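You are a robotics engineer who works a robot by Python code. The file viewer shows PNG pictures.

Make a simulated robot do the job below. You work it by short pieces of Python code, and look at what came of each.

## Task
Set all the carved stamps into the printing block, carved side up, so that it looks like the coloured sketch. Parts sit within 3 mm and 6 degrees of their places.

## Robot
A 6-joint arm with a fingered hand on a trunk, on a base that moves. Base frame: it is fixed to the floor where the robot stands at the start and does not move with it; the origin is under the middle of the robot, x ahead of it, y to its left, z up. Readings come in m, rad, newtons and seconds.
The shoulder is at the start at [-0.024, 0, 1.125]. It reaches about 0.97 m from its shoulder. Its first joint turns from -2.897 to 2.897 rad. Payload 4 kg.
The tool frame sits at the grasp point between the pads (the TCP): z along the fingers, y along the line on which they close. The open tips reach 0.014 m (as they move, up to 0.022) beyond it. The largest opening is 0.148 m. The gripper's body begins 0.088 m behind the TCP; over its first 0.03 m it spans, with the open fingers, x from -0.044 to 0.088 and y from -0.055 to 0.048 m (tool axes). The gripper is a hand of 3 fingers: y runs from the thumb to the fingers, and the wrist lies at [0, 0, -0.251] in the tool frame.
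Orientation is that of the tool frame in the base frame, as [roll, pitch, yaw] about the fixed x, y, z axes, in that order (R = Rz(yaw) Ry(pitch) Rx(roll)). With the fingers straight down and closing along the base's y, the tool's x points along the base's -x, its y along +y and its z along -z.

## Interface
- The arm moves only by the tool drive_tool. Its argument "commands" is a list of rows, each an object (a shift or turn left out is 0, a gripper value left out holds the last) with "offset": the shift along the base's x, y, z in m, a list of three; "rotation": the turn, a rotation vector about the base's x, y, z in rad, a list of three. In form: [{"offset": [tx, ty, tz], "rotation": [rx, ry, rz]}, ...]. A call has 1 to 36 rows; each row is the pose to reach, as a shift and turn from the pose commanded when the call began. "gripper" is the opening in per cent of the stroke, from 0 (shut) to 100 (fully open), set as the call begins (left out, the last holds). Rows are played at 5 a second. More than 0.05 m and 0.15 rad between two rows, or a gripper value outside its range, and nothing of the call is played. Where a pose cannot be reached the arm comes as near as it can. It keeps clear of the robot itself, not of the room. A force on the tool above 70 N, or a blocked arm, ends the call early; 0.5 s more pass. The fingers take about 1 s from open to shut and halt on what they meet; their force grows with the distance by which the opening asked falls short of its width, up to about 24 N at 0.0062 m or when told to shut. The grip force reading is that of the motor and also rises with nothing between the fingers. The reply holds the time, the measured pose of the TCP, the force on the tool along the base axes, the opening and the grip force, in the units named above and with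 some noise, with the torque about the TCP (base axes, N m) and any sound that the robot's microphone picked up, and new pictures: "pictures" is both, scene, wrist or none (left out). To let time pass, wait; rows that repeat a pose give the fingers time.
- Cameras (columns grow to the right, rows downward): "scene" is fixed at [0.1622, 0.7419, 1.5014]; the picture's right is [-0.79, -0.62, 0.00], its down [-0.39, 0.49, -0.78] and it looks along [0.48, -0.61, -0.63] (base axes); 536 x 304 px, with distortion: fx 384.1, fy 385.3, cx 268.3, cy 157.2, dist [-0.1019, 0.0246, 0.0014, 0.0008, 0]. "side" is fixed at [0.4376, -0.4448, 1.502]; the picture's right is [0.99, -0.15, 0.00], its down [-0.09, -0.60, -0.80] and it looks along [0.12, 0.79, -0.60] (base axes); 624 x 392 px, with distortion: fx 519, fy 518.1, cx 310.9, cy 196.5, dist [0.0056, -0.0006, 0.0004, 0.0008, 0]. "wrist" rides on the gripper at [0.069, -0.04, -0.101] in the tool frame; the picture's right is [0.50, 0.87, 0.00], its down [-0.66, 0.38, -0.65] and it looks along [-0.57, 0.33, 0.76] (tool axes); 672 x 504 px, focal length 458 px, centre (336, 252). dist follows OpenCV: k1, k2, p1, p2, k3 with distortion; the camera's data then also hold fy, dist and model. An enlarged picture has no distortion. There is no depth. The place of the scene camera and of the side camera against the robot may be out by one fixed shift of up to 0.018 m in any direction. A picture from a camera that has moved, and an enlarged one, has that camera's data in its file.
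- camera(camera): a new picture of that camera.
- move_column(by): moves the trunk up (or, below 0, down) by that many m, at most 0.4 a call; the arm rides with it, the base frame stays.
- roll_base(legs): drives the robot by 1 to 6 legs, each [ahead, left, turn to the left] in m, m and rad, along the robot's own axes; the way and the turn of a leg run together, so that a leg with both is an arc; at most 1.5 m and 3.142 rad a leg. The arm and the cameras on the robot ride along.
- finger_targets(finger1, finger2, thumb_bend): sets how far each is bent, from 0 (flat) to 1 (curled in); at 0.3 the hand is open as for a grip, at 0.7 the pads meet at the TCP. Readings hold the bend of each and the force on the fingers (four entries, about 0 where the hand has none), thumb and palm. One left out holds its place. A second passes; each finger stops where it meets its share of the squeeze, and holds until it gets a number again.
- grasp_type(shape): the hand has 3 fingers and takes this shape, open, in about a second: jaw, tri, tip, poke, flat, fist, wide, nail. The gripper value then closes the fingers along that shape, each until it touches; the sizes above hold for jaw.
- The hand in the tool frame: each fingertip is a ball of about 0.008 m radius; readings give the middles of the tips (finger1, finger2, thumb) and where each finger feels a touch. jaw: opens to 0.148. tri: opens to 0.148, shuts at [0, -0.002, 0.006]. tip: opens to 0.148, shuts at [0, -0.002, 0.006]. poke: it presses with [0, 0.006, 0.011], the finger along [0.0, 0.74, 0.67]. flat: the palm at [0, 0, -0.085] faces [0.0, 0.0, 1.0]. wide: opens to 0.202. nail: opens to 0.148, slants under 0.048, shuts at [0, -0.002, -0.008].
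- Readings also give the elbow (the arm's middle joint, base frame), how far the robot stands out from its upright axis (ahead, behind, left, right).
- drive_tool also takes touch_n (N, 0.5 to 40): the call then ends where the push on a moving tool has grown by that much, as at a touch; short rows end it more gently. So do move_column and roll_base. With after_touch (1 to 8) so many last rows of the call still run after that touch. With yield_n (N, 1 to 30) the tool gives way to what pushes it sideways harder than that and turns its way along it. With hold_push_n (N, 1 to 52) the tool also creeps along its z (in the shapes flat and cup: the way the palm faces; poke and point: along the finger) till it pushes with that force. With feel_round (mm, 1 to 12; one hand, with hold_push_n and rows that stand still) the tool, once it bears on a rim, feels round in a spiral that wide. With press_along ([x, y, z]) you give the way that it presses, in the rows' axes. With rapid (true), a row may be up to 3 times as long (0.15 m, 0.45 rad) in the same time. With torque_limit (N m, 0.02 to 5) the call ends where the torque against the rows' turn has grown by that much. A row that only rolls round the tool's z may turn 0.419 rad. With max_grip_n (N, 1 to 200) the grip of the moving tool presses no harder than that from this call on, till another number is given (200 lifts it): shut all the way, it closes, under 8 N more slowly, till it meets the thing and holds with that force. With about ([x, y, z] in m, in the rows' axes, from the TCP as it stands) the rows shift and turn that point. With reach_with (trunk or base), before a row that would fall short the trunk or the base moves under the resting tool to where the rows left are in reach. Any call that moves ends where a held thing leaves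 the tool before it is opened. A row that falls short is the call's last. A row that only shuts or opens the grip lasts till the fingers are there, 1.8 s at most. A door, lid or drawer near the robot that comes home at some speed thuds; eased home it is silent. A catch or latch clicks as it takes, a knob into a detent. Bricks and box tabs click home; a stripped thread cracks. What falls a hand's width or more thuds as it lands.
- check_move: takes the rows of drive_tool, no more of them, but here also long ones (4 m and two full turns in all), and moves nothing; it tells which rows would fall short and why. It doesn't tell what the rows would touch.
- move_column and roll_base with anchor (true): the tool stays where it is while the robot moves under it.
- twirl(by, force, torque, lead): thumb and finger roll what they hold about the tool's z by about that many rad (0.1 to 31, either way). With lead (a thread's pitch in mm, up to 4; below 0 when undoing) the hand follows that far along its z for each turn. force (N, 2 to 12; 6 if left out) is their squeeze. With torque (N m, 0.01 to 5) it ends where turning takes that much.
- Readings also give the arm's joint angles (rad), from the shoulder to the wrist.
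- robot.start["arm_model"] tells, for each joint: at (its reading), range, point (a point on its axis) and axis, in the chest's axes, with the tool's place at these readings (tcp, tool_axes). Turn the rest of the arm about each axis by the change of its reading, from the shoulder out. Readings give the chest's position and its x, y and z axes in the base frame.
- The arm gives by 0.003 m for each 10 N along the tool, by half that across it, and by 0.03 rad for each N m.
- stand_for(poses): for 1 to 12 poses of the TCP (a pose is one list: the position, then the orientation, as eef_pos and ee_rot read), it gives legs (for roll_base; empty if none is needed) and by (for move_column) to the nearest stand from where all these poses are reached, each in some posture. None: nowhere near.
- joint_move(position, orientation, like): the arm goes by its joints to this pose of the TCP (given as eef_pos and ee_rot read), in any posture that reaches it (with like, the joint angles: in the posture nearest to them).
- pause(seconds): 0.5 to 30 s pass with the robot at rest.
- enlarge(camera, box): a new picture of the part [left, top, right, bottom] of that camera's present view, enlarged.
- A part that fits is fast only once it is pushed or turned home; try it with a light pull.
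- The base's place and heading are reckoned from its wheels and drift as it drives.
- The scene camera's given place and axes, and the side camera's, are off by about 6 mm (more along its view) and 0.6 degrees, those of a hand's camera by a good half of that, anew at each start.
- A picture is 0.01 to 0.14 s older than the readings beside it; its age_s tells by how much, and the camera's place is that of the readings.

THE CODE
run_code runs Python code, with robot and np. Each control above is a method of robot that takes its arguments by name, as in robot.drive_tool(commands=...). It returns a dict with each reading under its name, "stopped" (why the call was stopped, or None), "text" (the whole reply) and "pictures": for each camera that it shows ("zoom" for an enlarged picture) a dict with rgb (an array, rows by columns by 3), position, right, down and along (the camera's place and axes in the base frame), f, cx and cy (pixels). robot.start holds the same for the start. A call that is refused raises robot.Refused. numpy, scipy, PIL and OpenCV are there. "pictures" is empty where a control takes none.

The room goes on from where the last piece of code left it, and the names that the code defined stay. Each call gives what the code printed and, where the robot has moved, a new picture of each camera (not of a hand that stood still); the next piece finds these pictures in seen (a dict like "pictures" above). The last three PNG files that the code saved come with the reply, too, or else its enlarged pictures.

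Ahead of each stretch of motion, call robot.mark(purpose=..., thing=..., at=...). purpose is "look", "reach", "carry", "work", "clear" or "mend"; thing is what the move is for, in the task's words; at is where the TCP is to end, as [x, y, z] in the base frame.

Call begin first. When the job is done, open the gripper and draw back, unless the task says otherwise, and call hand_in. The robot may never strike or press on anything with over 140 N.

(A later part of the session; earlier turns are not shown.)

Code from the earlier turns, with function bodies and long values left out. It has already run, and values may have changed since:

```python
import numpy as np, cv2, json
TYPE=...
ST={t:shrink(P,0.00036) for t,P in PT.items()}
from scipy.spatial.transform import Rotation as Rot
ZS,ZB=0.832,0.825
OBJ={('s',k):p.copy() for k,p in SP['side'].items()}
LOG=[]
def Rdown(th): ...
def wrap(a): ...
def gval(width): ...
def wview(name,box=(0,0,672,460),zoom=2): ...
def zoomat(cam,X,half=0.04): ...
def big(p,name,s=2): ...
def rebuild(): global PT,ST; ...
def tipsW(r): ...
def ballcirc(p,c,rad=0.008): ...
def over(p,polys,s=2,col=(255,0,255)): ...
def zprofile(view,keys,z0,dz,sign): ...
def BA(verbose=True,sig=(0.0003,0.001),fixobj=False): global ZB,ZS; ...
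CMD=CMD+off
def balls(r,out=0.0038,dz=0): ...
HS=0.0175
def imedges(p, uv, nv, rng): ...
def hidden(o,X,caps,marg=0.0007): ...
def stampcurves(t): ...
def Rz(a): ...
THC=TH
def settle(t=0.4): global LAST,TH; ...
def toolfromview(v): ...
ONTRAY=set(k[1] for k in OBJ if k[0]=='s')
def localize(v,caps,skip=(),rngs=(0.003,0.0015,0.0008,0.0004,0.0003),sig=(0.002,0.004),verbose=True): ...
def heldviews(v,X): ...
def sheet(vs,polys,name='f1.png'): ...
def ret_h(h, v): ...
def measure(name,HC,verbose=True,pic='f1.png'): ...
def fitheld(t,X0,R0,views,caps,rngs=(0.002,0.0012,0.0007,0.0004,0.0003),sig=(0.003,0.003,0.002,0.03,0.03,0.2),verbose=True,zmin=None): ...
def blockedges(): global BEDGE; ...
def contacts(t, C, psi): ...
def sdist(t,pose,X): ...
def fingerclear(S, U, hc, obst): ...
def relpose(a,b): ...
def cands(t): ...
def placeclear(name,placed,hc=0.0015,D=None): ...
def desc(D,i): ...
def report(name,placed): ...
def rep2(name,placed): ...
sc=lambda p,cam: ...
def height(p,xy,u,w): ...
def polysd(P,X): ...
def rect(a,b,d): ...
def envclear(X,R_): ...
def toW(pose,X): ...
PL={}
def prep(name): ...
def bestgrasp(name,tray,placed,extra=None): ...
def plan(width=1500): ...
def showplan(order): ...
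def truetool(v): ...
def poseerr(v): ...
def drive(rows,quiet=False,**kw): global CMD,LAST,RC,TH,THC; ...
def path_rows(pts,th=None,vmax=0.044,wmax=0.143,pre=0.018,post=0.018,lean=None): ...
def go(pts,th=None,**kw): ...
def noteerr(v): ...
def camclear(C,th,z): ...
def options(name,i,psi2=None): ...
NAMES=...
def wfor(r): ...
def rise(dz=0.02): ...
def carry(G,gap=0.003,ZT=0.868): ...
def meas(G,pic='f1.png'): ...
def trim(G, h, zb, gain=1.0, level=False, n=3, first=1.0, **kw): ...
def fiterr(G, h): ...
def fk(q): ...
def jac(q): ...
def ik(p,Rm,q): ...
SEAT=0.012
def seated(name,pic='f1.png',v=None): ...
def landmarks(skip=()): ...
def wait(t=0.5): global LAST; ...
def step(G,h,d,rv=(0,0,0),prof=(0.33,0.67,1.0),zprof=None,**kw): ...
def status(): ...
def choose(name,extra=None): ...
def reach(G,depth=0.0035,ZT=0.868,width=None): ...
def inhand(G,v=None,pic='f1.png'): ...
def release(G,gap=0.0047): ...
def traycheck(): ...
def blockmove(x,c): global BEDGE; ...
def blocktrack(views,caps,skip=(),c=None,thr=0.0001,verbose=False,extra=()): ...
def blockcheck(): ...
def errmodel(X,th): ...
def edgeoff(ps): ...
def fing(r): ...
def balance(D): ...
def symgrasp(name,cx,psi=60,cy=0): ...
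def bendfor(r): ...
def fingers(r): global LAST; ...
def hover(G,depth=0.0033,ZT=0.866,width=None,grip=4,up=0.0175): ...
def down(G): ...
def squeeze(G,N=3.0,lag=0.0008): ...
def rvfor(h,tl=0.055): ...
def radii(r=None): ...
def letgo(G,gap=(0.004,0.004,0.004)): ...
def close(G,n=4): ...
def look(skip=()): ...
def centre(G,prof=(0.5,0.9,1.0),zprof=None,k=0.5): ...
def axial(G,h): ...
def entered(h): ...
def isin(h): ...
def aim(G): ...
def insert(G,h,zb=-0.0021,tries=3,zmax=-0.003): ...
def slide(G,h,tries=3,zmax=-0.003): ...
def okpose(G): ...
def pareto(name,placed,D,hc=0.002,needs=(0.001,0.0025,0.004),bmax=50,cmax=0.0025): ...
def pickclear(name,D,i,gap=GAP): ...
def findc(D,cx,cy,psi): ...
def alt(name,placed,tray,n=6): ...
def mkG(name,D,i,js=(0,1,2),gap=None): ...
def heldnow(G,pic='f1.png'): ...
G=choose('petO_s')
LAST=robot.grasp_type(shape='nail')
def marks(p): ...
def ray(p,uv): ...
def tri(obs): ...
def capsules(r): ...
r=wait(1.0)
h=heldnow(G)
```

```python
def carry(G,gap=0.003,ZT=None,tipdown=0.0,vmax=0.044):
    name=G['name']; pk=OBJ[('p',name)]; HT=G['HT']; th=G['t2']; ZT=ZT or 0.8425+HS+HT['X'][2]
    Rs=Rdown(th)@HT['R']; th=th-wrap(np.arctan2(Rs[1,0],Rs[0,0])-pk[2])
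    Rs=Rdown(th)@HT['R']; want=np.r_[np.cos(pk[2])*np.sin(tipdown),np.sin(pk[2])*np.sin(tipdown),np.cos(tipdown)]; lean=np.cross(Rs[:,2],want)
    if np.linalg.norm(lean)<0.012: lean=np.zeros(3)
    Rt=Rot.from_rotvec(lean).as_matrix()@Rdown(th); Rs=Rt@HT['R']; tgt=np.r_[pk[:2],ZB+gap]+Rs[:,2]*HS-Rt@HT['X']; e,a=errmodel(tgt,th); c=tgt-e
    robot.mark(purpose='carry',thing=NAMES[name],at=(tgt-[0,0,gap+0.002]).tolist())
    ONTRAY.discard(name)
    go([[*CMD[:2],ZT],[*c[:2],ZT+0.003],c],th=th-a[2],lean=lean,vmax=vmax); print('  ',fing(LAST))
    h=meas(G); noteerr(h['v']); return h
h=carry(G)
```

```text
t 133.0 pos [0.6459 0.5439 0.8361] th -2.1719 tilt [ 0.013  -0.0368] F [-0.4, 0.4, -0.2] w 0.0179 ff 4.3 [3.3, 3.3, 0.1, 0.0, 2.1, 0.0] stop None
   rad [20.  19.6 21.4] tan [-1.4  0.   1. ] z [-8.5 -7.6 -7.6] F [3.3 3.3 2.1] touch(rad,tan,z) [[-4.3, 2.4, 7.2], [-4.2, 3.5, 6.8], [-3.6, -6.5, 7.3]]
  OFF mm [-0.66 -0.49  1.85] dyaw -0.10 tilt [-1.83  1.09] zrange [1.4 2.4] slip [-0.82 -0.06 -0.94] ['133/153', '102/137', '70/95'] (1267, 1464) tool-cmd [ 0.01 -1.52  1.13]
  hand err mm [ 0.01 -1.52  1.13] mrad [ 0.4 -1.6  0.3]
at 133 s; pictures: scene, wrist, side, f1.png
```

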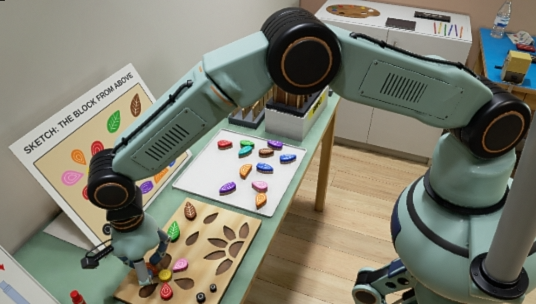

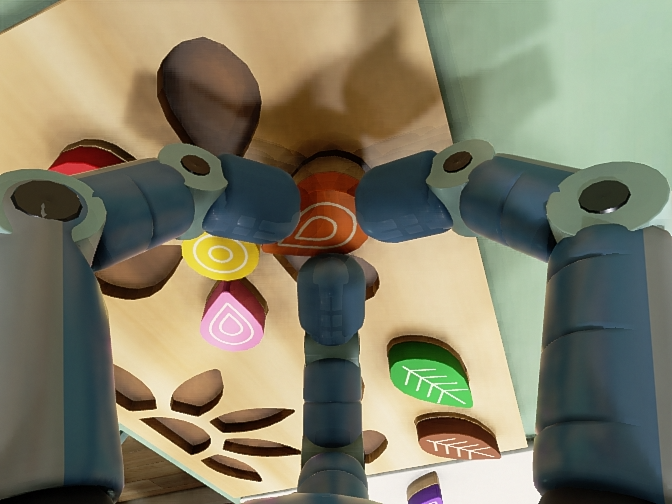

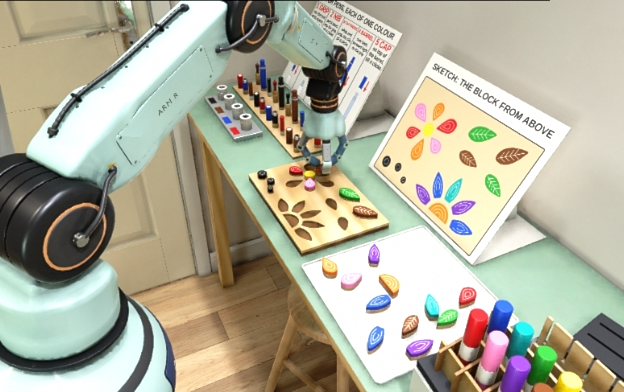

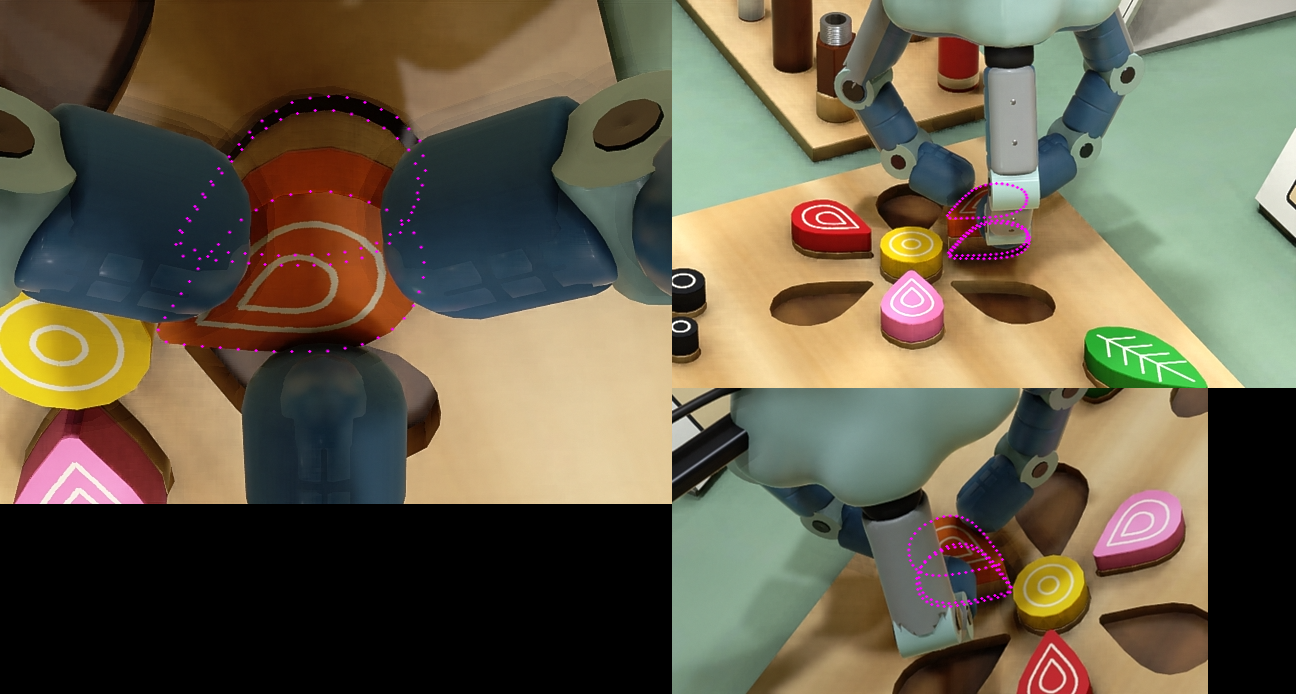

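```python
h=insert(G,h,zb=-0.0026,zmax=-0.0035)
```

```text
t 134.2 pos [0.6465 0.545  0.8315] th -2.1689 tilt [ 0.0151 -0.0357] F [0.2, 0.6, -0.1] w 0.0189 ff 3.6 [3.0, 3.6, 0.0, 0.1, 3.9, 0.1] stop None
  OFF mm [ 0.54 -0.27 -1.65] dyaw 2.09 tilt [-1.98  1.42] zrange [-2.1 -1.1] slip [-0.05  0.36  0.81] ['95/102', '42/79', '64/71'] (1127, 1301) tool-cmd [ 1.18 -1.45  1.41]
  asked [ 0.05 -0.11 -4.59] got [ 1.21 -0.04 -4.31] fit 0.64
   rad [21.2 19.6 21.4] tan [-1.9  0.   1. ] z [-7.3 -7.6 -7.6] F [3.  3.6 3.9] touch(rad,tan,z) [[-6.2, 3.1, 6.5], [-4.7, 1.8, 7.1], [-4.6, -6.4, 6.4]]
t 135.3 pos [0.6448 0.5454 0.8301] th -2.1908 tilt [ 0.0126 -0.0385] F [0.4, -0.9, 0.2] w 0.0188 ff 3.8 [2.4, 3.9, 0.0, 0.0, 3.6, 0.0] stop None
  OFF mm [ 0.36  0.31 -3.22] dyaw -0.50 tilt [-0.6   2.16] zrange [-3.7 -2.8] slip [-0.11 -0.26 -0.29] ['96/106', '40/71', '60/74'] (1189, 1358) tool-cmd [ 1.94 -0.4   1.99]
  asked [-0.42 -0.06 -1.85] got [ 0.35  0.99 -1.28] fit 0.46
IN
at 135 s; pictures: scene, wrist, side, f1.png
```

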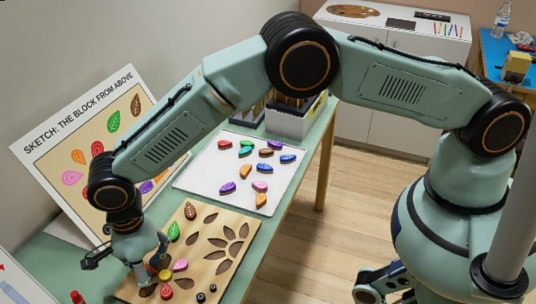

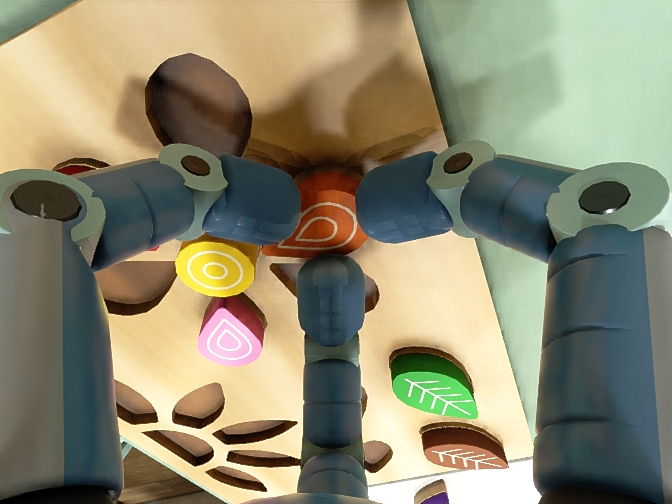

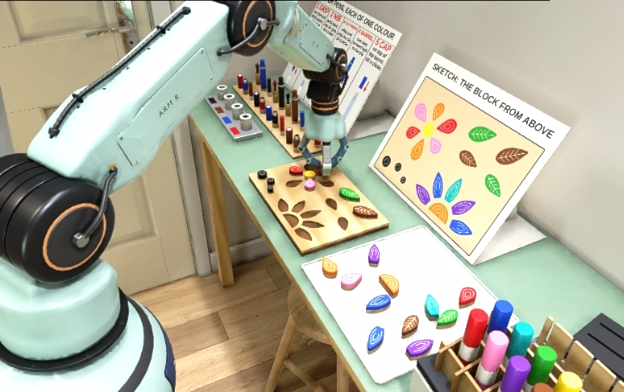

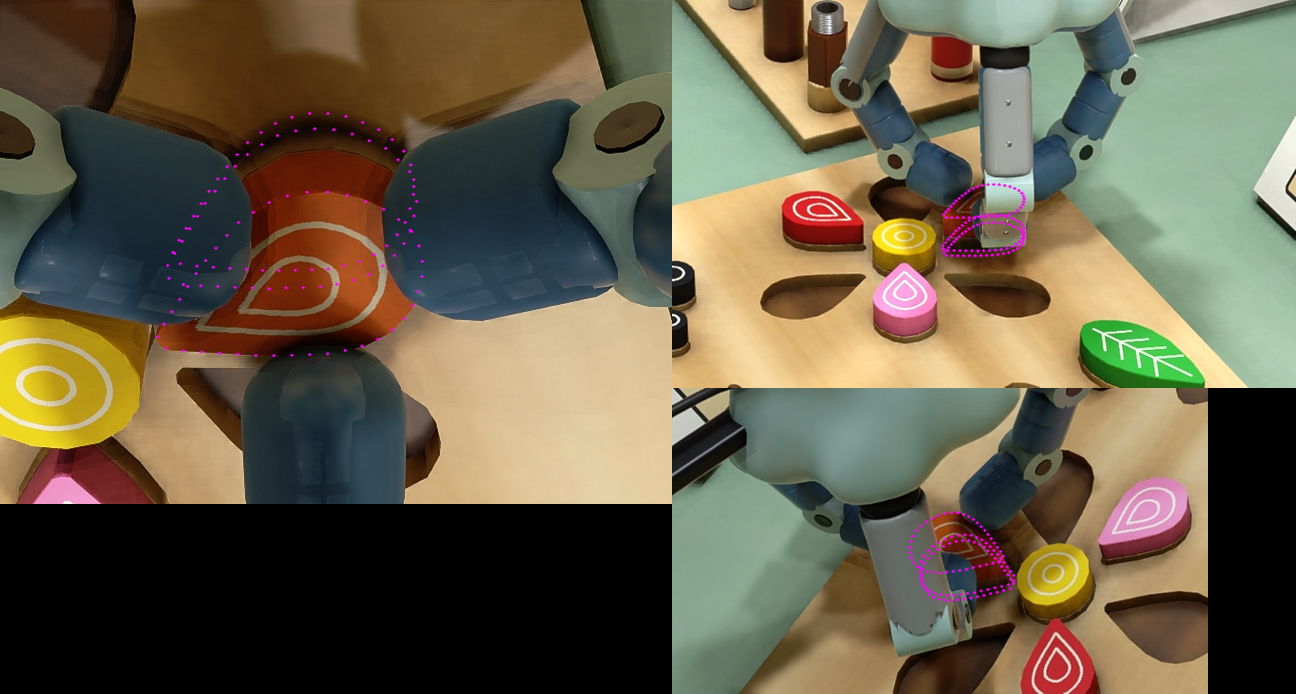

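```python
hs=release(G,gap=0.006); print(fing(LAST))
```

```text
t 136.4 pos [0.645  0.5457 0.8299] th -2.1908 tilt [ 0.0126 -0.0385] F [0.3, 0.1, -0.5] w 0.0287 ff 0.1 [0.0, 0.0, 0.0, 0.0, 0.0, 0.0] stop None
petO_s SEATED top offset mm [0.17 0.43 0.04] dyaw 0.34 tilt [-0.65  0.82] ['162/191', '68/76', '99/107']
rad [26.3 25.7 27. ] tan [-0.9 -0.3 -1. ] z [-8.6 -8.1 -8. ] F [0. 0. 0.]
at 136 s; pictures: scene, wrist, side, f1.png
```

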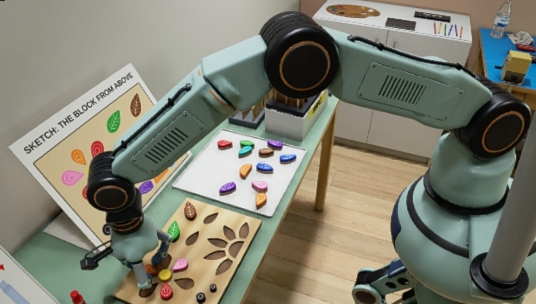

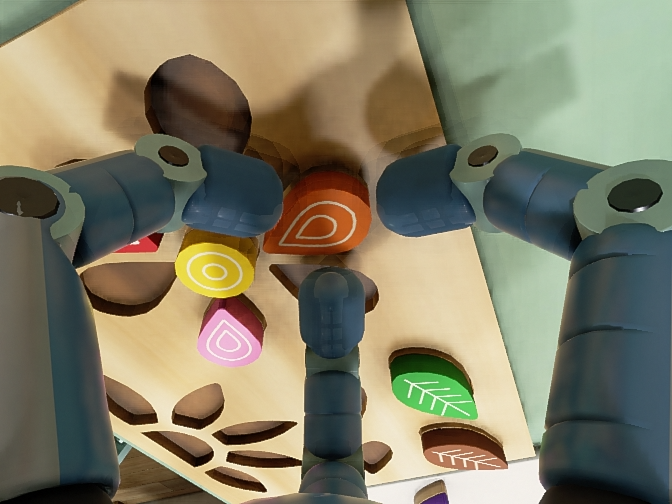

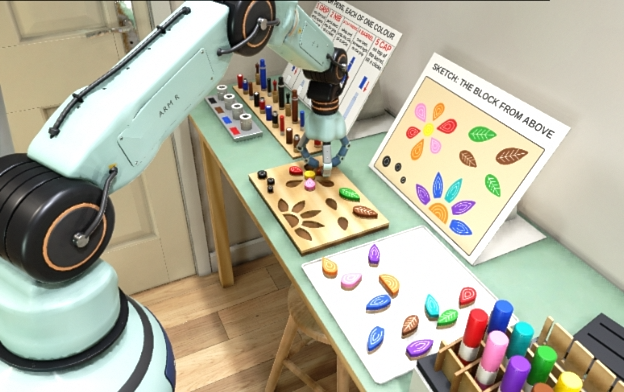

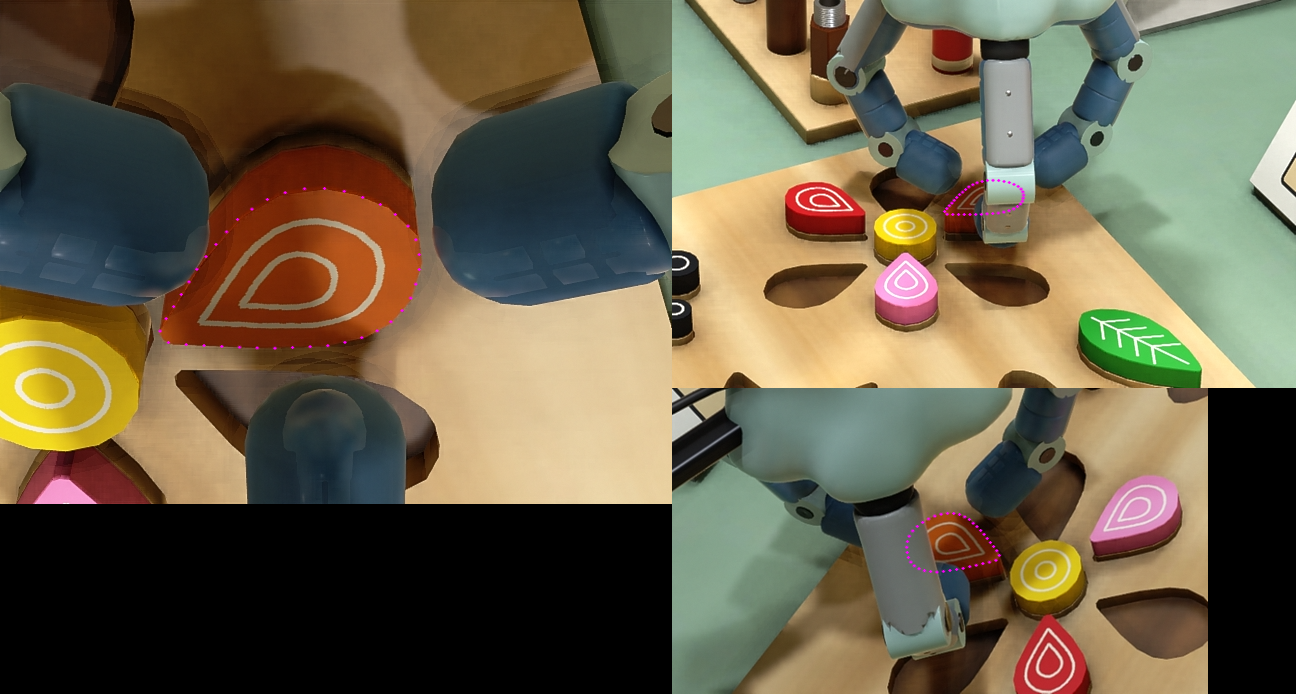

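```python
from scipy.optimize import minimize
from scipy.spatial import ConvexHull
HW=0.0047
def poly(t):
    P=np.asarray(ST[t])[:,:2]; return P[ConvexHull(P).vertices]
def dense(t,n=720):
    P=poly(t); Q=np.vstack([P,P[:1]]); s=np.r_[0,np.cumsum(np.linalg.norm(np.diff(Q,axis=0),axis=1))]; u=np.linspace(0,s[-1],n,endpoint=False)
    X=np.stack([np.interp(u,s,Q[:,i]) for i in range(2)],1); T=np.roll(X,-6,0)-np.roll(X,6,0); T/=np.linalg.norm(T,axis=1)[:,None]
    return X,np.stack([T[:,1],-T[:,0]],1)
DN={t:dense(t,2000) for t in set(TYPE.values())}
def nailc(t,c,psi):
    X,N=DN[t]; out=[]
    for i in range(3):
        a=psi+i*2*np.pi/3; u=np.array([np.cos(a),np.sin(a)]); w=np.array([-u[1],u[0]]); s=(X-c)@w; d=np.where(abs(s)<=HW,(X-c)@u,-1); j=d.argmax()
        n=N[j] if abs(s[j])>HW-0.0002 else u
        out.append((d[j],X[j],n,s[j],np.degrees(wrap(np.arctan2(n[1],n[0])-a))))
    return out
def nailscan(t):
    res=[]
    for psi in np.radians(np.arange(0,120,4.0)):
        best=None
        for c0 in ([0,0],[-0.008,0],[0.008,0]):
            r=minimize(lambda c:max(o[0] for o in nailc(t,c/1000,psi))*1000,np.array(c0)*1000+0.01,method='Nelder-Mead',options=dict(xatol=0.02,fatol=0.002,initial_simplex=np.array(c0)*1000+np.array([[0,0],[2,0],[0,2.]])))
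            if best is None or r.fun<best.fun: best=r
        o=nailc(t,best.x/1000,psi); res.append((np.degrees(psi),best.x,best.fun,[round(q[4]) for q in o],[round(q[0]*1000,1) for q in o]))
    return res
print(TYPE); NS={}
for t in sorted({TYPE[k] for k in ONTRAY}):
    NS[t]=nailscan(t); print('==',t,np.round(poly(t).min(0)*1000,1),np.round(poly(t).max(0)*1000,1))
    for q in NS[t]: print('  psi %3d c %s rho %.2f beta %s %s'%(q[0],np.round(q[1],1),q[2],q[3],q[4]))
```

```text
[np.float64(14.1), np.float64(14.1), np.float64(14.1)]
  psi  80 c [-4.3 -2.8] rho 14.12 beta [2, 8, -30] [np.float64(14.1), np.float64(14.1), np.float64(14.1)]
  psi  84 c [-3.3 -3.2] rho 14.13 beta [0, 18, -34] [np.float64(14.1), np.float64(14.1), np.float64(14.1)]
  psi  88 c [-1.9 -3.5] rho 14.33 beta [0, 16, -37] [np.float64(14.3), np.float64(14.3), np.float64(14.3)]
  psi  92 c [ 72.9 -19.1] rho -1000.00 beta [-163, 77, -43] [np.float64(-1000.0), np.float64(-1000.0), np.float64(-1000.0)]
  psi  96 c [ 84.4 -19.5] rho -1000.00 beta [-167, 73, -47] [np.float64(-1000.0), np.float64(-1000.0), np.float64(-1000.0)]
  psi 100 c [102.8 -16.8] rho -1000.00 beta [-171, 69, -51] [np.float64(-1000.0), np.float64(-1000.0), np.float64(-1000.0)]
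  psi 104 c [102.6  -9.1] rho -1000.00 beta [-175, 65, -55] [np.float64(-1000.0), np.float64(-1000.0), np.float64(-1000.0)]
  psi 108 c [93.7 -4.1] rho -1000.00 beta [-179, 61, -59] [np.float64(-1000.0), np.float64(-1000.0), np.float64(-1000.0)]
  psi 112 c [129.9   1.4] rho -1000.00 beta [177, 57, -63] [np.float64(-1000.0), np.float64(-1000.0), np.float64(-1000.0)]
  psi 116 c [313.9  -5.1] rho -1000.00 beta [173, 53, -67] [np.float64(-1000.0), np.float64(-1000.0), np.float64(-1000.0)]
== pet_b [-19.  -13.4] [24.4 13.4]
  psi   0 c [6.6 0. ] rho 17.79 beta [0, -20, 20] [np.float64(17.8), np.float64(17.8), np.float64(17.8)]
  psi   4 c [224.1  -5.7] rho -1000.00 beta [168, 48, -72] [np.float64(-1000.0), np.float64(-1000.0), np.float64(-1000.0)]
  psi   8 c [1341.8  185.7] rho -1000.00 beta [164, 44, -76] [np.float64(-1000.0), np.float64(-1000.0), np.float64(-1000.0)]
  psi  12 c [5.5 2.1] rho 17.73 beta [30, -19, 13] [np.float64(17.7), np.float64(17.7), np.float64(17.7)]
  psi  16 c [3.8 2.4] rho 17.29 beta [44, -16, 7] [np.float64(17.3), np.float64(17.3), np.float64(17.3)]
  psi  20 c [2.2 2.5] rho 16.79 beta [40, -5, 2] [np.float64(16.8), np.float64(16.8), np.float64(16.8)]
  psi  24 c [1.  2.5] rho 16.32 beta [36, -6, 0] [np.float64(16.3), np.float64(16.3), np.float64(16.3)]
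  psi  28 c [-0.2  2.5] rho 15.97 beta [32, -8, 0] [np.float64(16.0), np.float64(16.0), np.float64(16.0)]
  psi  32 c [-1.2  2.4] rho 15.67 beta [28, -7, 0] [np.float64(15.7), np.float64(15.7), np.float64(15.7)]
  psi  36 c [-2.   2.2] rho 15.39 beta [26, 0, 0] [np.float64(15.4), np.float64(15.4), np.float64(15.4)]
  psi  40 c [-2.7  2. ] rho 15.12 beta [22, 0, 0] [np.float64(15.1), np.float64(15.1), np.float64(15.1)]
  psi  44 c [-3.2  1.7] rho 14.95 beta [20, 0, 0] [np.float64(15.0), np.float64(14.9), np.float64(15.0)]
  psi  48 c [-3.6  1.3] rho 14.85 beta [18, 0, 0] [np.float64(14.8), np.float64(14.8), np.float64(14.8)]
  psi  52 c [-4.   0.9] rho 14.77 beta [14, 0, 0] [np.float64(14.8), np.float64(14.8), np.float64(14.8)]
  psi  56 c [-4.2  0.5] rho 14.73 beta [10, 0, -2] [np.float64(14.7), np.float64(14.7), np.float64(14.7)]
  psi  59 c [-4.3 -0. ] rho 14.72 beta [6, 0, -6] [np.float64(14.7), np.float64(14.7), np.float64(14.7)]
  psi  64 c [-4.2 -0.5] rho 14.73 beta [2, 0, -10] [np.float64(14.7), np.float64(14.7), np.float64(14.7)]
  psi  68 c [-4.  -0.9] rho 14.77 beta [0, 0, -14] [np.float64(14.8), np.float64(14.8), np.float64(14.8)]
  psi  72 c [-3.6 -1.3] rho 14.85 beta [0, 0, -18] [np.float64(14.8), np.float64(14.8), np.float64(14.8)]
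  psi  76 c [-3.2 -1.7] rho 14.95 beta [0, 0, -20] [np.float64(15.0), np.float64(15.0), np.float64(14.9)]
  psi  80 c [-2.7 -2. ] rho 15.12 beta [0, 0, -22] [np.float64(15.1), np.float64(15.1), np.float64(15.1)]
  psi  84 c [-2.  -2.2] rho 15.39 beta [0, 0, -26] [np.float64(15.4), np.float64(15.4), np.float64(15.4)]
  psi  88 c [-1.2 -2.4] rho 15.67 beta [0, 7, -28] [np.float64(15.7), np.float64(15.7), np.float64(15.7)]
  psi  92 c [-0.2 -2.5] rho 15.97 beta [0, 8, -32] [np.float64(16.0), np.float64(16.0), np.float64(16.0)]
  psi  96 c [123.2 -33.7] rho -1000.00 beta [76, -44, -164] [np.float64(-1000.0), np.float64(-1000.0), np.float64(-1000.0)]
  psi 100 c [173.3 -43.3] rho -1000.00 beta [72, -48, -168] [np.float64(-1000.0), np.float64(-1000.0), np.float64(-1000.0)]
  psi 104 c [176.6 -30.5] rho -1000.00 beta [68, -52, -172] [np.float64(-1000.0), np.float64(-1000.0), np.float64(-1000.0)]
  psi 108 c [475.4 -80.4] rho -1000.00 beta [64, -56, -176] [np.float64(-1000.0), np.float64(-1000.0), np.float64(-1000.0)]
  psi 112 c [468.8 -47.8] rho -1000.00 beta [60, -60, 180] [np.float64(-1000.0), np.float64(-1000.0), np.float64(-1000.0)]
  psi 116 c [ 6.5 -0.7] rho 17.80 beta [-18, 24, 0] [np.float64(17.8), np.float64(17.8), np.float64(17.8)]
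== ray [-20.6 -11. ] [26.1 11. ]
  psi   0 c [303.1 -15.7] rho -1000.00 beta [123, 3, -117] [np.float64(-1000.0), np.float64(-1000.0), np.float64(-1000.0)]
  psi   4 c [231.3  -3.4] rho -1000.00 beta [119, -1, -121] [np.float64(-1000.0), np.float64(-1000.0), np.float64(-1000.0)]
  psi   8 c [108.5  -1.6] rho -1000.00 beta [115, -5, -125] [np.float64(-1000.0), np.float64(-1000.0), np.float64(-1000.0)]
  psi  12 c [129.7   8.7] rho -1000.00 beta [111, -9, -129] [np.float64(-1000.0), np.float64(-1000.0), np.float64(-1000.0)]
  psi  16 c [6.9 3.1] rho 15.60 beta [43, -40, 18] [np.float64(15.6), np.float64(15.6), np.float64(15.6)]
  psi  20 c [3.9 3.6] rho 15.56 beta [42, -35, 6] [np.float64(15.6), np.float64(15.6), np.float64(15.6)]
  psi  24 c [1.5 4. ] rho 15.38 beta [40, -38, 2] [np.float64(15.3), np.float64(15.4), np.float64(15.4)]
  psi  28 c [-1.1  4.2] rho 15.27 beta [39, -38, 0] [np.float64(15.3), np.float64(15.3), np.float64(15.3)]
  psi  32 c [-3.7  4.2] rho 15.25 beta [40, -33, 0] [np.float64(15.3), np.float64(15.3), np.float64(15.3)]
  psi  36 c [-4.9  3.8] rho 15.08 beta [36, 0, 0] [np.float64(15.1), np.float64(15.1), np.float64(15.1)]
  psi  40 c [-5.5  3.2] rho 14.93 beta [34, 0, -4] [np.float64(14.9), np.float64(14.9), np.float64(14.9)]
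  psi  44 c [-6.   2.6] rho 14.79 beta [31, 0, -8] [np.float64(14.8), np.float64(14.8), np.float64(14.8)]
  psi  48 c [-6.2  2. ] rho 14.67 beta [28, 0, -11] [np.float64(14.7), np.float64(14.7), np.float64(14.7)]
  psi  52 c [-6.4  1.3] rho 14.57 beta [26, 0, -13] [np.float64(14.6), np.float64(14.6), np.float64(14.6)]
  psi  56 c [-6.3  0.7] rho 14.49 beta [22, 0, -16] [np.float64(14.5), np.float64(14.5), np.float64(14.5)]
  psi  59 c [-6.1 -0. ] rho 14.43 beta [20, 0, -19] [np.float64(14.4), np.float64(14.4), np.float64(14.4)]
  psi  64 c [-6.3 -0.7] rho 14.49 beta [16, 0, -22] [np.float64(14.5), np.float64(14.5), np.float64(14.5)]
  psi  68 c [-6.3 -1.3] rho 14.58 beta [13, 0, -26] [np.float64(14.6), np.float64(14.6), np.float64(14.6)]
  psi  72 c [-6.2 -2. ] rho 14.67 beta [11, 0, -28] [np.float64(14.7), np.float64(14.7), np.float64(14.7)]
  psi  76 c [-6.  -2.6] rho 14.79 beta [8, 0, -31] [np.float64(14.8), np.float64(14.8), np.float64(14.8)]
  psi  80 c [-5.5 -3.2] rho 14.93 beta [4, 0, -34] [np.float64(14.9), np.float64(14.9), np.float64(14.9)]
  psi  84 c [-4.9 -3.8] rho 15.07 beta [0, 0, -36] [np.float64(15.1), np.float64(15.1), np.float64(15.1)]
  psi  88 c [ 67.  -16.6] rho -1000.00 beta [35, -85, 155] [np.float64(-1000.0), np.float64(-1000.0), np.float64(-1000.0)]
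  psi  92 c [ 71.1 -13.1] rho -1000.00 beta [31, -89, 151] [np.float64(-1000.0), np.float64(-1000.0), np.float64(-1000.0)]
  psi  96 c [ 87.  -14.9] rho -1000.00 beta [27, -93, 147] [np.float64(-1000.0), np.float64(-1000.0), np.float64(-1000.0)]
  psi 100 c [ 98.8 -14.3] rho -1000.00 beta [23, -97, 143] [np.float64(-1000.0), np.float64(-1000.0), np.float64(-1000.0)]
  psi 104 c [113.9 -15.5] rho -1000.00 beta [19, -101, 139] [np.float64(-1000.0), np.float64(-1000.0), np.float64(-1000.0)]
  psi 108 c [125.5 -10.2] rho -1000.00 beta [15, -105, 135] [np.float64(-1000.0), np.float64(-1000.0), np.float64(-1000.0)]
  psi 112 c [202.6  -7.1] rho -1000.00 beta [11, -109, 131] [np.float64(-1000.0), np.float64(-1000.0), np.float64(-1000.0)]
  psi 116 c [1192.8  -86.9] rho -1000.00 beta [7, -113, 127] [np.float64(-1000.0), np.float64(-1000.0), np.float64(-1000.0)]
at 136 s; pictures: none, as the robot has not moved
```

```python
def nailopt(t,psi):
    f=lambda c:max(abs(o[0]) for o in nailc(t,c/1000,np.radians(psi)))*1000
    c0=np.array({'half':[4,0.]}.get(t,[-4,0.])); r=minimize(f,c0,method='Nelder-Mead',options=dict(xatol=0.02,fatol=0.002,initial_simplex=c0+np.array([[0,0],[2,0],[0,2.]])))
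    return r.x/1000,r.fun/1000
def nailclear(name,C,th,rho,gap=0.0065):
    # room between the nail ends (below the tops) and other stamps on the tray
    out={}
    for k in ONTRAY:
        if k==name or np.linalg.norm(OBJ[('s',k)][:2]-C)>0.075: continue
        best=1
        for a in (th-np.pi/2,th+np.pi/6,th+5*np.pi/6):
            u=np.array([np.cos(a),np.sin(a)]); P=C+u*(rho+gap+np.array([0.005,0.008,0.011]))[:,None]
            best=min(best,(sdist(TYPE[k],OBJ[('s',k)],P)-[0.007,0.0068,0.005]).min())
        if best<0.008: out[k]=round(best*1000,1)
    return out
def nailG(name,psi=60,js=(0,1,2),verbose=True):
    t=TYPE[name]; c,rho=nailopt(t,psi); D=dict(c=c[None],psi=np.radians([psi]),r=np.full((1,3),rho+0.0081)); old=PL.get(name); PL[name]=D
    import io,contextlib
    try:
        with contextlib.redirect_stdout(io.StringIO()): op=[o for o in options(name,0) if o['j'] in js]
    finally: PL[name]=old
    for o in op:
        o['rho']=rho; o['gap']=0.006; o['nail']=True
        env=[]
        for C,th,z in ((o['C1'],o['t1'],ZS-0.003),(o['C2'],o['t2'],ZB+SEAT)):
            for a in (th-np.pi/2,th+np.pi/6,th+5*np.pi/6):
                u=np.array([np.cos(a),np.sin(a)])
                env+= [envclear(np.r_[C+u*0.049,z+0.0146],0.011),envclear(np.r_[C+u*0.064,z+0.0435],0.013)]
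            for hh,R_ in((0.105,0.052),(0.15,0.045),(0.2,0.05)): env.append(envclear(np.r_[C,z+hh],R_))
        o['env']=float(min(env))
    if verbose:
        print(name,'c',np.round(c*1000,1),'rho %.1f'%(rho*1000),'pos',np.round(op[0]['C1'],3),'tray room',nailclear(name,op[0]['C1'],op[0]['t1'],rho))
        for o in op[:4]: print('   j',o['j'],'t1 %.2f t2 %.2f cam %.3f env %.3f cost %.2f'%(o['t1'],o['t2'],o['cc'],o['env'],o['cost']))
    return op[0]
print('THC',THC)
for n in sorted(ONTRAY): nailG(n)
for t in ('half','leaf_s'):
    if t in NS:
        print('==',t,np.round(poly(t).min(0)*1000,1),np.round(poly(t).max(0)*1000,1))
        for q in NS[t]:
            if q[2]>0: print('  psi %3d c %s rho %.2f beta %s'%(q[0],np.round(q[1],1),q[2],q[3]))
print(NS.keys())
```

```text
THC -2.1951176006638176
half c [ 4.8 -0. ] rho 15.0 pos [0.704 0.181] tray room {}
   j 1 t1 -1.29 t2 -1.28 cam 0.163 env 0.128 cost 1.83
   j 0 t1 -3.38 t2 -3.37 cam 0.113 env 0.128 cost 2.63
   j 2 t1 0.81 t2 0.82 cam 0.108 env 0.128 cost 4.21
leafB_s c [-6.3  0. ] rho 14.1 pos [0.71 0.09] tray room {'ray3': np.float64(4.1), 'ray4': np.float64(3.3)}
   j 2 t1 -1.88 t2 -0.84 cam 0.159 env 0.036 cost 1.85
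   j 1 t1 -3.97 t2 -2.93 cam 0.055 env 0.036 cost 3.35
   j 0 t1 0.22 t2 1.25 cam 0.058 env 0.036 cost 3.96
leafG_s c [-6.3  0. ] rho 14.1 pos [0.778 0.092] tray room {'petR_b': np.float64(4.2), 'ray3': np.float64(-15.2)}
   j 2 t1 -2.20 t2 -1.10 cam 0.122 env 0.026 cost 1.97
   j 0 t1 -0.11 t2 0.99 cam 0.070 env 0.026 cost 3.64
   j 1 t1 -4.29 t2 -3.20 cam 0.045 env 0.026 cost 3.80
petO_b c [-4.3  0. ] rho 14.7 pos [0.6   0.234] tray room {'petP_b': np.float64(-2.3)}
   j 0 t1 -1.76 t2 -3.28 cam 0.107 env 0.060 cost 2.94
   j 1 t1 0.34 t2 -1.19 cam 0.107 env 0.060 cost 4.15
petP_b c [-4.3  0. ] rho 14.7 pos [0.626 0.199] tray room {}
   j 1 t1 -1.25 t2 -3.28 cam 0.064 env 0.011 cost 3.60
   j 2 t1 0.85 t2 -1.19 cam 0.069 env 0.011 cost 5.17
petR_b c [-4.3  0. ] rho 14.7 pos [0.827 0.134] tray room {}
   j 2 t1 -1.91 t2 -3.28 cam 0.085 env 0.039 cost 2.79
   j 0 t1 0.18 t2 -1.18 cam 0.074 env 0.039 cost 3.84
ray1 c [-6.1 -0. ] rho 14.4 pos [0.688 0.251] tray room {}
   j 0 t1 -2.36 t2 -2.04 cam 0.118 env 0.102 cost 1.91
   j 1 t1 -0.27 t2 0.05 cam 0.207 env 0.102 cost 2.94
ray2 c [-6.1 -0. ] rho 14.4 pos [0.673 0.142] tray room {'half': np.float64(-1.9)}
   j 0 t1 -0.21 t2 -2.71 cam 0.145 env 0.102 cost 4.96
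ray3 c [-6.1 -0. ] rho 14.4 pos [0.753 0.111] tray room {'leafG_s': np.float64(-5.5)}
   j 0 t1 -2.22 t2 -3.37 cam 0.136 env 0.051 cost 2.59
   j 1 t1 -0.13 t2 -1.28 cam 0.095 env 0.051 cost 3.34
ray4 c [-6.1 -0. ] rho 14.4 pos [0.699 0.038] tray room {'leafB_s': np.float64(0.1)}
   j 1 t1 -1.29 t2 -1.94 cam 0.106 env -0.002 cost 1.99
ray5 c [-6.1 -0. ] rho 14.4 pos [0.646 0.074] tray room {}
   j 2 t1 -1.71 t2 -0.51 cam 0.159 env 0.036 cost 2.07
   j 1 t1 -3.81 t2 -2.61 cam 0.066 env 0.036 cost 3.26
   j 0 t1 0.38 t2 1.58 cam 0.048 env 0.036 cost 4.37
== half [-10.2 -23.8] [13.8 23.8]
  psi   0 c [-4.9 -2.2] rho 18.67 beta [0, 60, -59]
  psi  24 c [ 0.3 -7.7] rho 16.40 beta [-14, 36, 16]
  psi  28 c [ 1.1 -7.1] rho 16.18 beta [-18, 32, 14]
  psi  32 c [ 1.8 -6.5] rho 16.04 beta [-22, 28, 16]
  psi  36 c [ 2.4 -5.7] rho 15.90 beta [-18, 24, 17]
  psi  40 c [ 3.  -4.8] rho 15.73 beta [-19, 20, 18]
  psi  44 c [ 3.5 -4. ] rho 15.59 beta [-20, 16, 19]
  psi  48 c [ 3.9 -3. ] rho 15.44 beta [-20, 12, 19]
  psi  52 c [ 4.3 -2. ] rho 15.30 beta [-21, 8, 19]
  psi  56 c [ 4.6 -1. ] rho 15.15 beta [-20, 4, 20]
  psi  59 c [4.8 0. ] rho 15.00 beta [-20, 0, 20]
  psi  64 c [4.6 1. ] rho 15.15 beta [-20, -4, 19]
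  psi  68 c [4.3 2. ] rho 15.30 beta [-18, -8, 20]
  psi  72 c [3.9 3. ] rho 15.44 beta [-19, -12, 20]
  psi  76 c [3.5 4. ] rho 15.59 beta [-19, -16, 20]
  psi  80 c [3.  4.8] rho 15.74 beta [-18, -20, 18]
  psi  84 c [2.4 5.7] rho 15.90 beta [-17, -24, 18]
  psi  88 c [1.8 6.5] rho 16.05 beta [-18, -28, 22]
  psi  92 c [1.1 7.1] rho 16.19 beta [-14, -32, 18]
  psi  96 c [0.3 7.7] rho 16.39 beta [-16, -36, 14]
== leaf_s [-20.3 -10.9] [23.8 10.9]
  psi  16 c [5.5 2.9] rho 15.31 beta [43, -32, 18]
  psi  20 c [3.2 3.2] rho 15.14 beta [42, -31, 9]
  psi  24 c [1.2 3.4] rho 14.85 beta [38, -24, 0]
  psi  28 c [-0.5  3.5] rho 14.57 beta [36, -24, 0]
  psi  32 c [-1.9  3.5] rho 14.33 beta [37, -16, 0]
  psi  36 c [-3.3  3.2] rho 14.13 beta [34, -18, 0]
  psi  40 c [-4.4  2.8] rho 14.12 beta [30, -8, -2]
  psi  44 c [-5.1  2.3] rho 14.09 beta [28, -5, -6]
  psi  48 c [-5.6  1.7] rho 14.08 beta [24, 0, -9]
  psi  52 c [-6.   1.1] rho 14.06 beta [20, 0, -11]
  psi  56 c [-6.2  0.6] rho 14.06 beta [16, 0, -12]
  psi  59 c [-6.3 -0. ] rho 14.05 beta [14, 0, -14]
  psi  64 c [-6.2 -0.6] rho 14.06 beta [12, 0, -16]
  psi  68 c [-6.  -1.1] rho 14.06 beta [11, 0, -20]
  psi  72 c [-5.6 -1.7] rho 14.08 beta [9, 0, -24]
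  psi  76 c [-5.1 -2.3] rho 14.09 beta [6, 5, -28]
  psi  80 c [-4.3 -2.8] rho 14.12 beta [2, 8, -30]
  psi  84 c [-3.3 -3.2] rho 14.13 beta [0, 18, -34]
  psi  88 c [-1.9 -3.5] rho 14.33 beta [0, 16, -37]
dict_keys(['half', 'leaf_s', 'pet_b', 'ray'])
at 136 s; pictures: none, as the robot has not moved
```

```python
def nhover(G,depth=0.0026,up=0.011,ZT=0.853,grip=4):
    return hover(G,depth=depth+0.006,ZT=ZT,width=2*(G['rho']+0.0043+G['gap']-0.0081),grip=grip,up=up)
def ndown(G): return centre(G,prof=(0.6,1,1),zprof=(0.35,0.8,1.0))
def nclose(G,n=4):
    d=-G['off']*[0.7,0.7,0.6]; d[2]=0 if -0.0011<G['off'][2]<0.0004 else d[2]
    if np.linalg.norm(d[:2])<0.0007: d[:2]=0
    r=drive([{'offset':d.tolist()}]*(5 if d.any() else 1),gripper=0,max_grip_n=n); print('  ',fing(r))
    h=inhand(G); return h
G=nailG('petR_b'); v=nhover(G); print(fing(LAST))
assert np.linalg.norm(G['off'][:2])<0.004
v=ndown(G)
```

```text
petR_b c [-4.3  0. ] rho 14.7 pos [0.827 0.134] tray room {}
   j 2 t1 -1.91 t2 -3.28 cam 0.085 env 0.039 cost 2.79
   j 0 t1 0.18 t2 -1.18 cam 0.074 env 0.039 cost 3.84
t 139.6 pos [0.8239 0.1325 0.8283] th -1.9126 tilt [-0.0002  0.0011] F [0.8, 0.0, 0.3] w 0.0328 ff 0.0 [0.1, 0.1, 0.1, 0.1, 0.0, 0.1] stop None
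  hand err mm [-0.18 -2.96  0.97] mrad [-0.3 -2.5 -0.4]
  off from grasp pose mm [-1.39 -2.45 11.02] (227, 253)
rad [28.2 28.9 28.5] tan [-0.8 -0.3 -0.7] z [-8.5 -8.5 -7.7] F [0.1 0.1 0. ]
t 140.5 pos [0.8269 0.1361 0.818 ] th -1.9126 tilt [-0.0002  0.0011] F [-0.3, -0.5, -0.5] w 0.0328 ff 0.1 [0.1, 0.0, 0.0, 0.0, 0.0, 0.1] stop None
  off from grasp pose mm [ 1.22  1.48 -0.1 ] err [ 1.63 -0.36  0.97] (236, 245)
at 141 s; pictures: scene, wrist, side, 925_zoom.png, 926_zoom.png, 927_zoom.png
```

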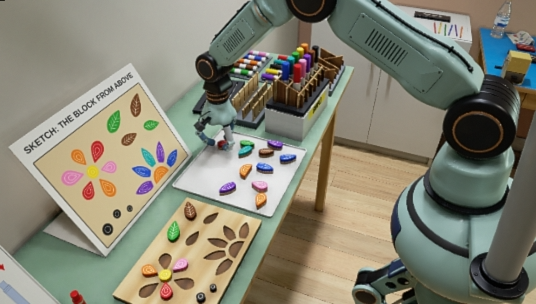

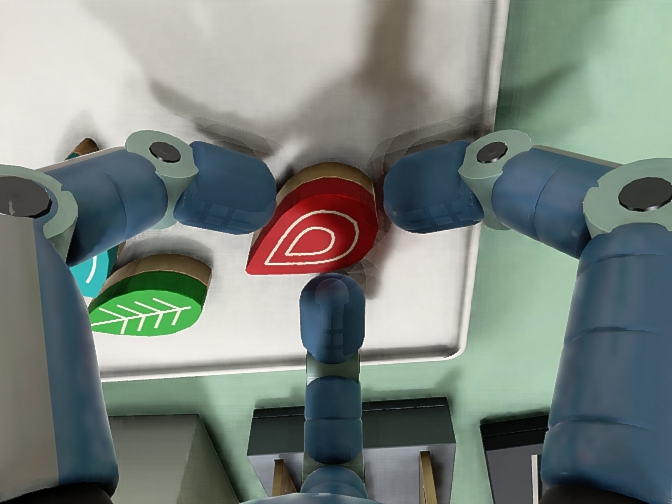

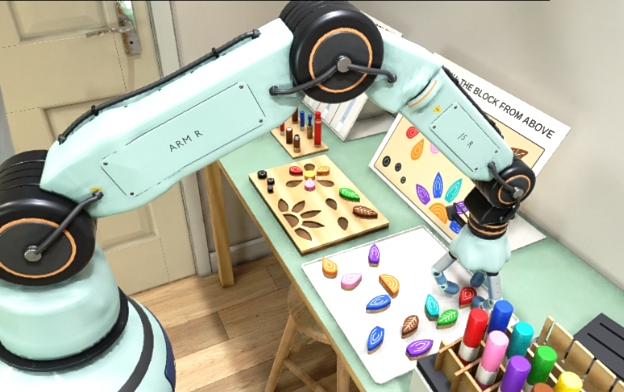

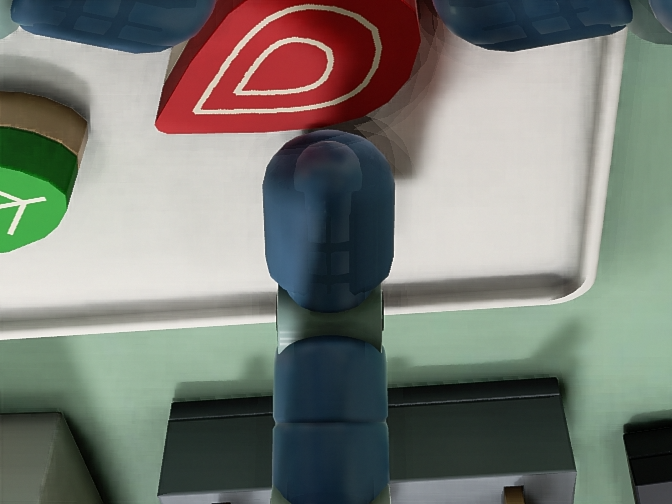

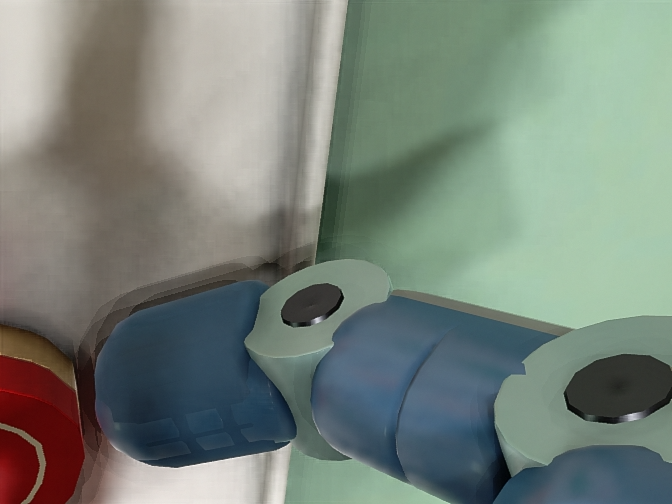

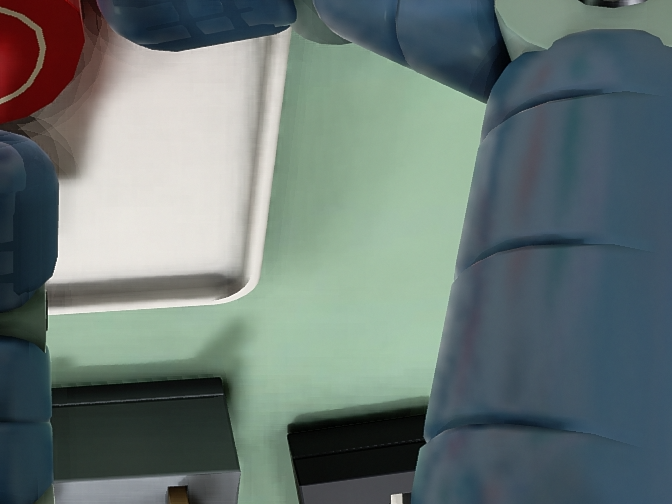

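```python
h=nclose(G); print(h['frac'],LAST.get('mean force'))
```

```text
t 141.6 pos [0.8252 0.1345 0.8194] th -1.9126 tilt [-0.0002  0.0011] F [0.0, -0.1, 1.8] w 0.0241 ff 4.7 [2.7, 3.6, 0.0, 0.1, 2.5, 0.0] stop None
   rad [23.6 23.6 23.4] tan [-0.7 -0.3 -0.5] z [-7.9 -8.2 -7.7] F [2.7 3.6 2.5] touch(rad,tan,z) [[-5.6, 1.9, 5.7], [-4.7, 4.2, 5.8], [-4.5, -3.7, 6.0]]
  WEAK view (89, 91) [ 1.5 -0.2 -0.  -0.5  0.8 -0.6]
  in hand: moved mm [-1.07  0.44 -0.03] yaw -1.89 tilt [ 0.69 -0.22] tool [-4.36 -3.05 -1.65] ['139/175', '137/178', '61/127']
0.7020833333333333 [0.36, 0.16, 1.03]
at 142 s; pictures: scene, wrist, side, f1.png
```

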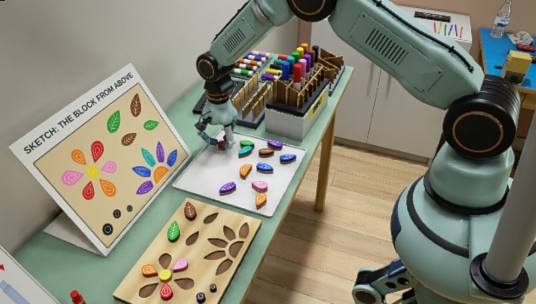

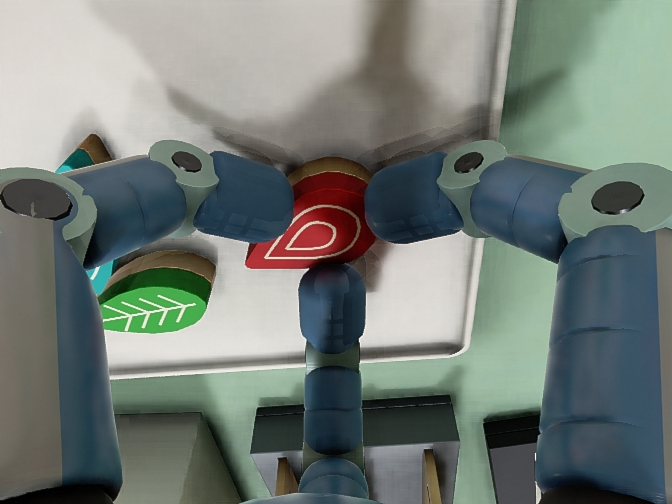

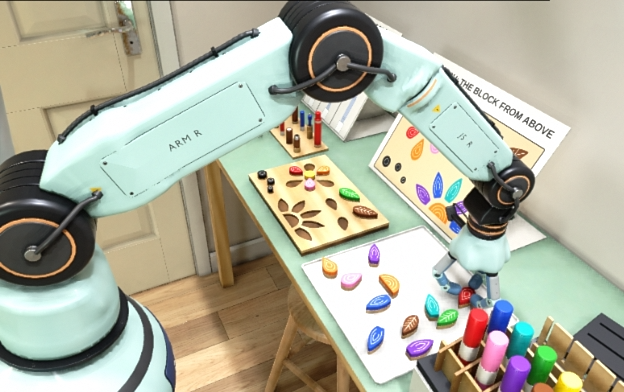

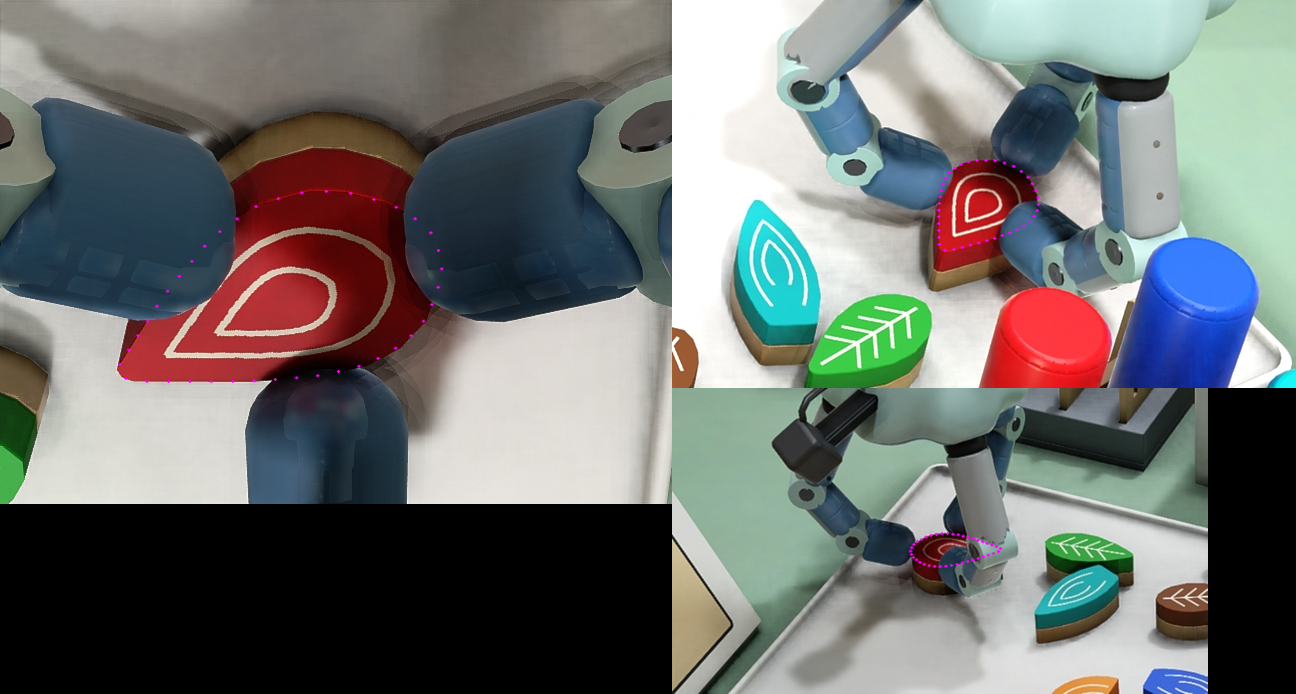

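```python
h=carry(G)
```

```text
t 145.0 pos [0.6462 0.5016 0.8354] th -3.2436 tilt [-0.0032 -0.0113] F [0.0, -0.1, -0.5] w 0.024 ff 3.8 [1.9, 2.1, 0.1, 0.0, 2.4, 0.1] stop None
   rad [23.6 23.6 23.4] tan [-0.7 -0.3 -0.5] z [-7.9 -8.2 -7.7] F [1.9 2.1 2.4] touch(rad,tan,z) [[-5.1, 1.2, 7.7], [-5.3, 4.3, 6.6], [-4.4, -4.2, 6.9]]
  OFF mm [0.58 0.35 2.93] dyaw 1.15 tilt [ 1.27 -0.01] zrange [2.5 3.4] slip [0.81 0.07 0.45] ['153/174', '118/179', '189/203'] (1330, 1550) tool-cmd [-0.14 -0.57  0.71]
  hand err mm [-0.14 -0.57  0.71] mrad [1.5 5.9 5.1]
at 145 s; pictures: scene, wrist, side, f1.png
```

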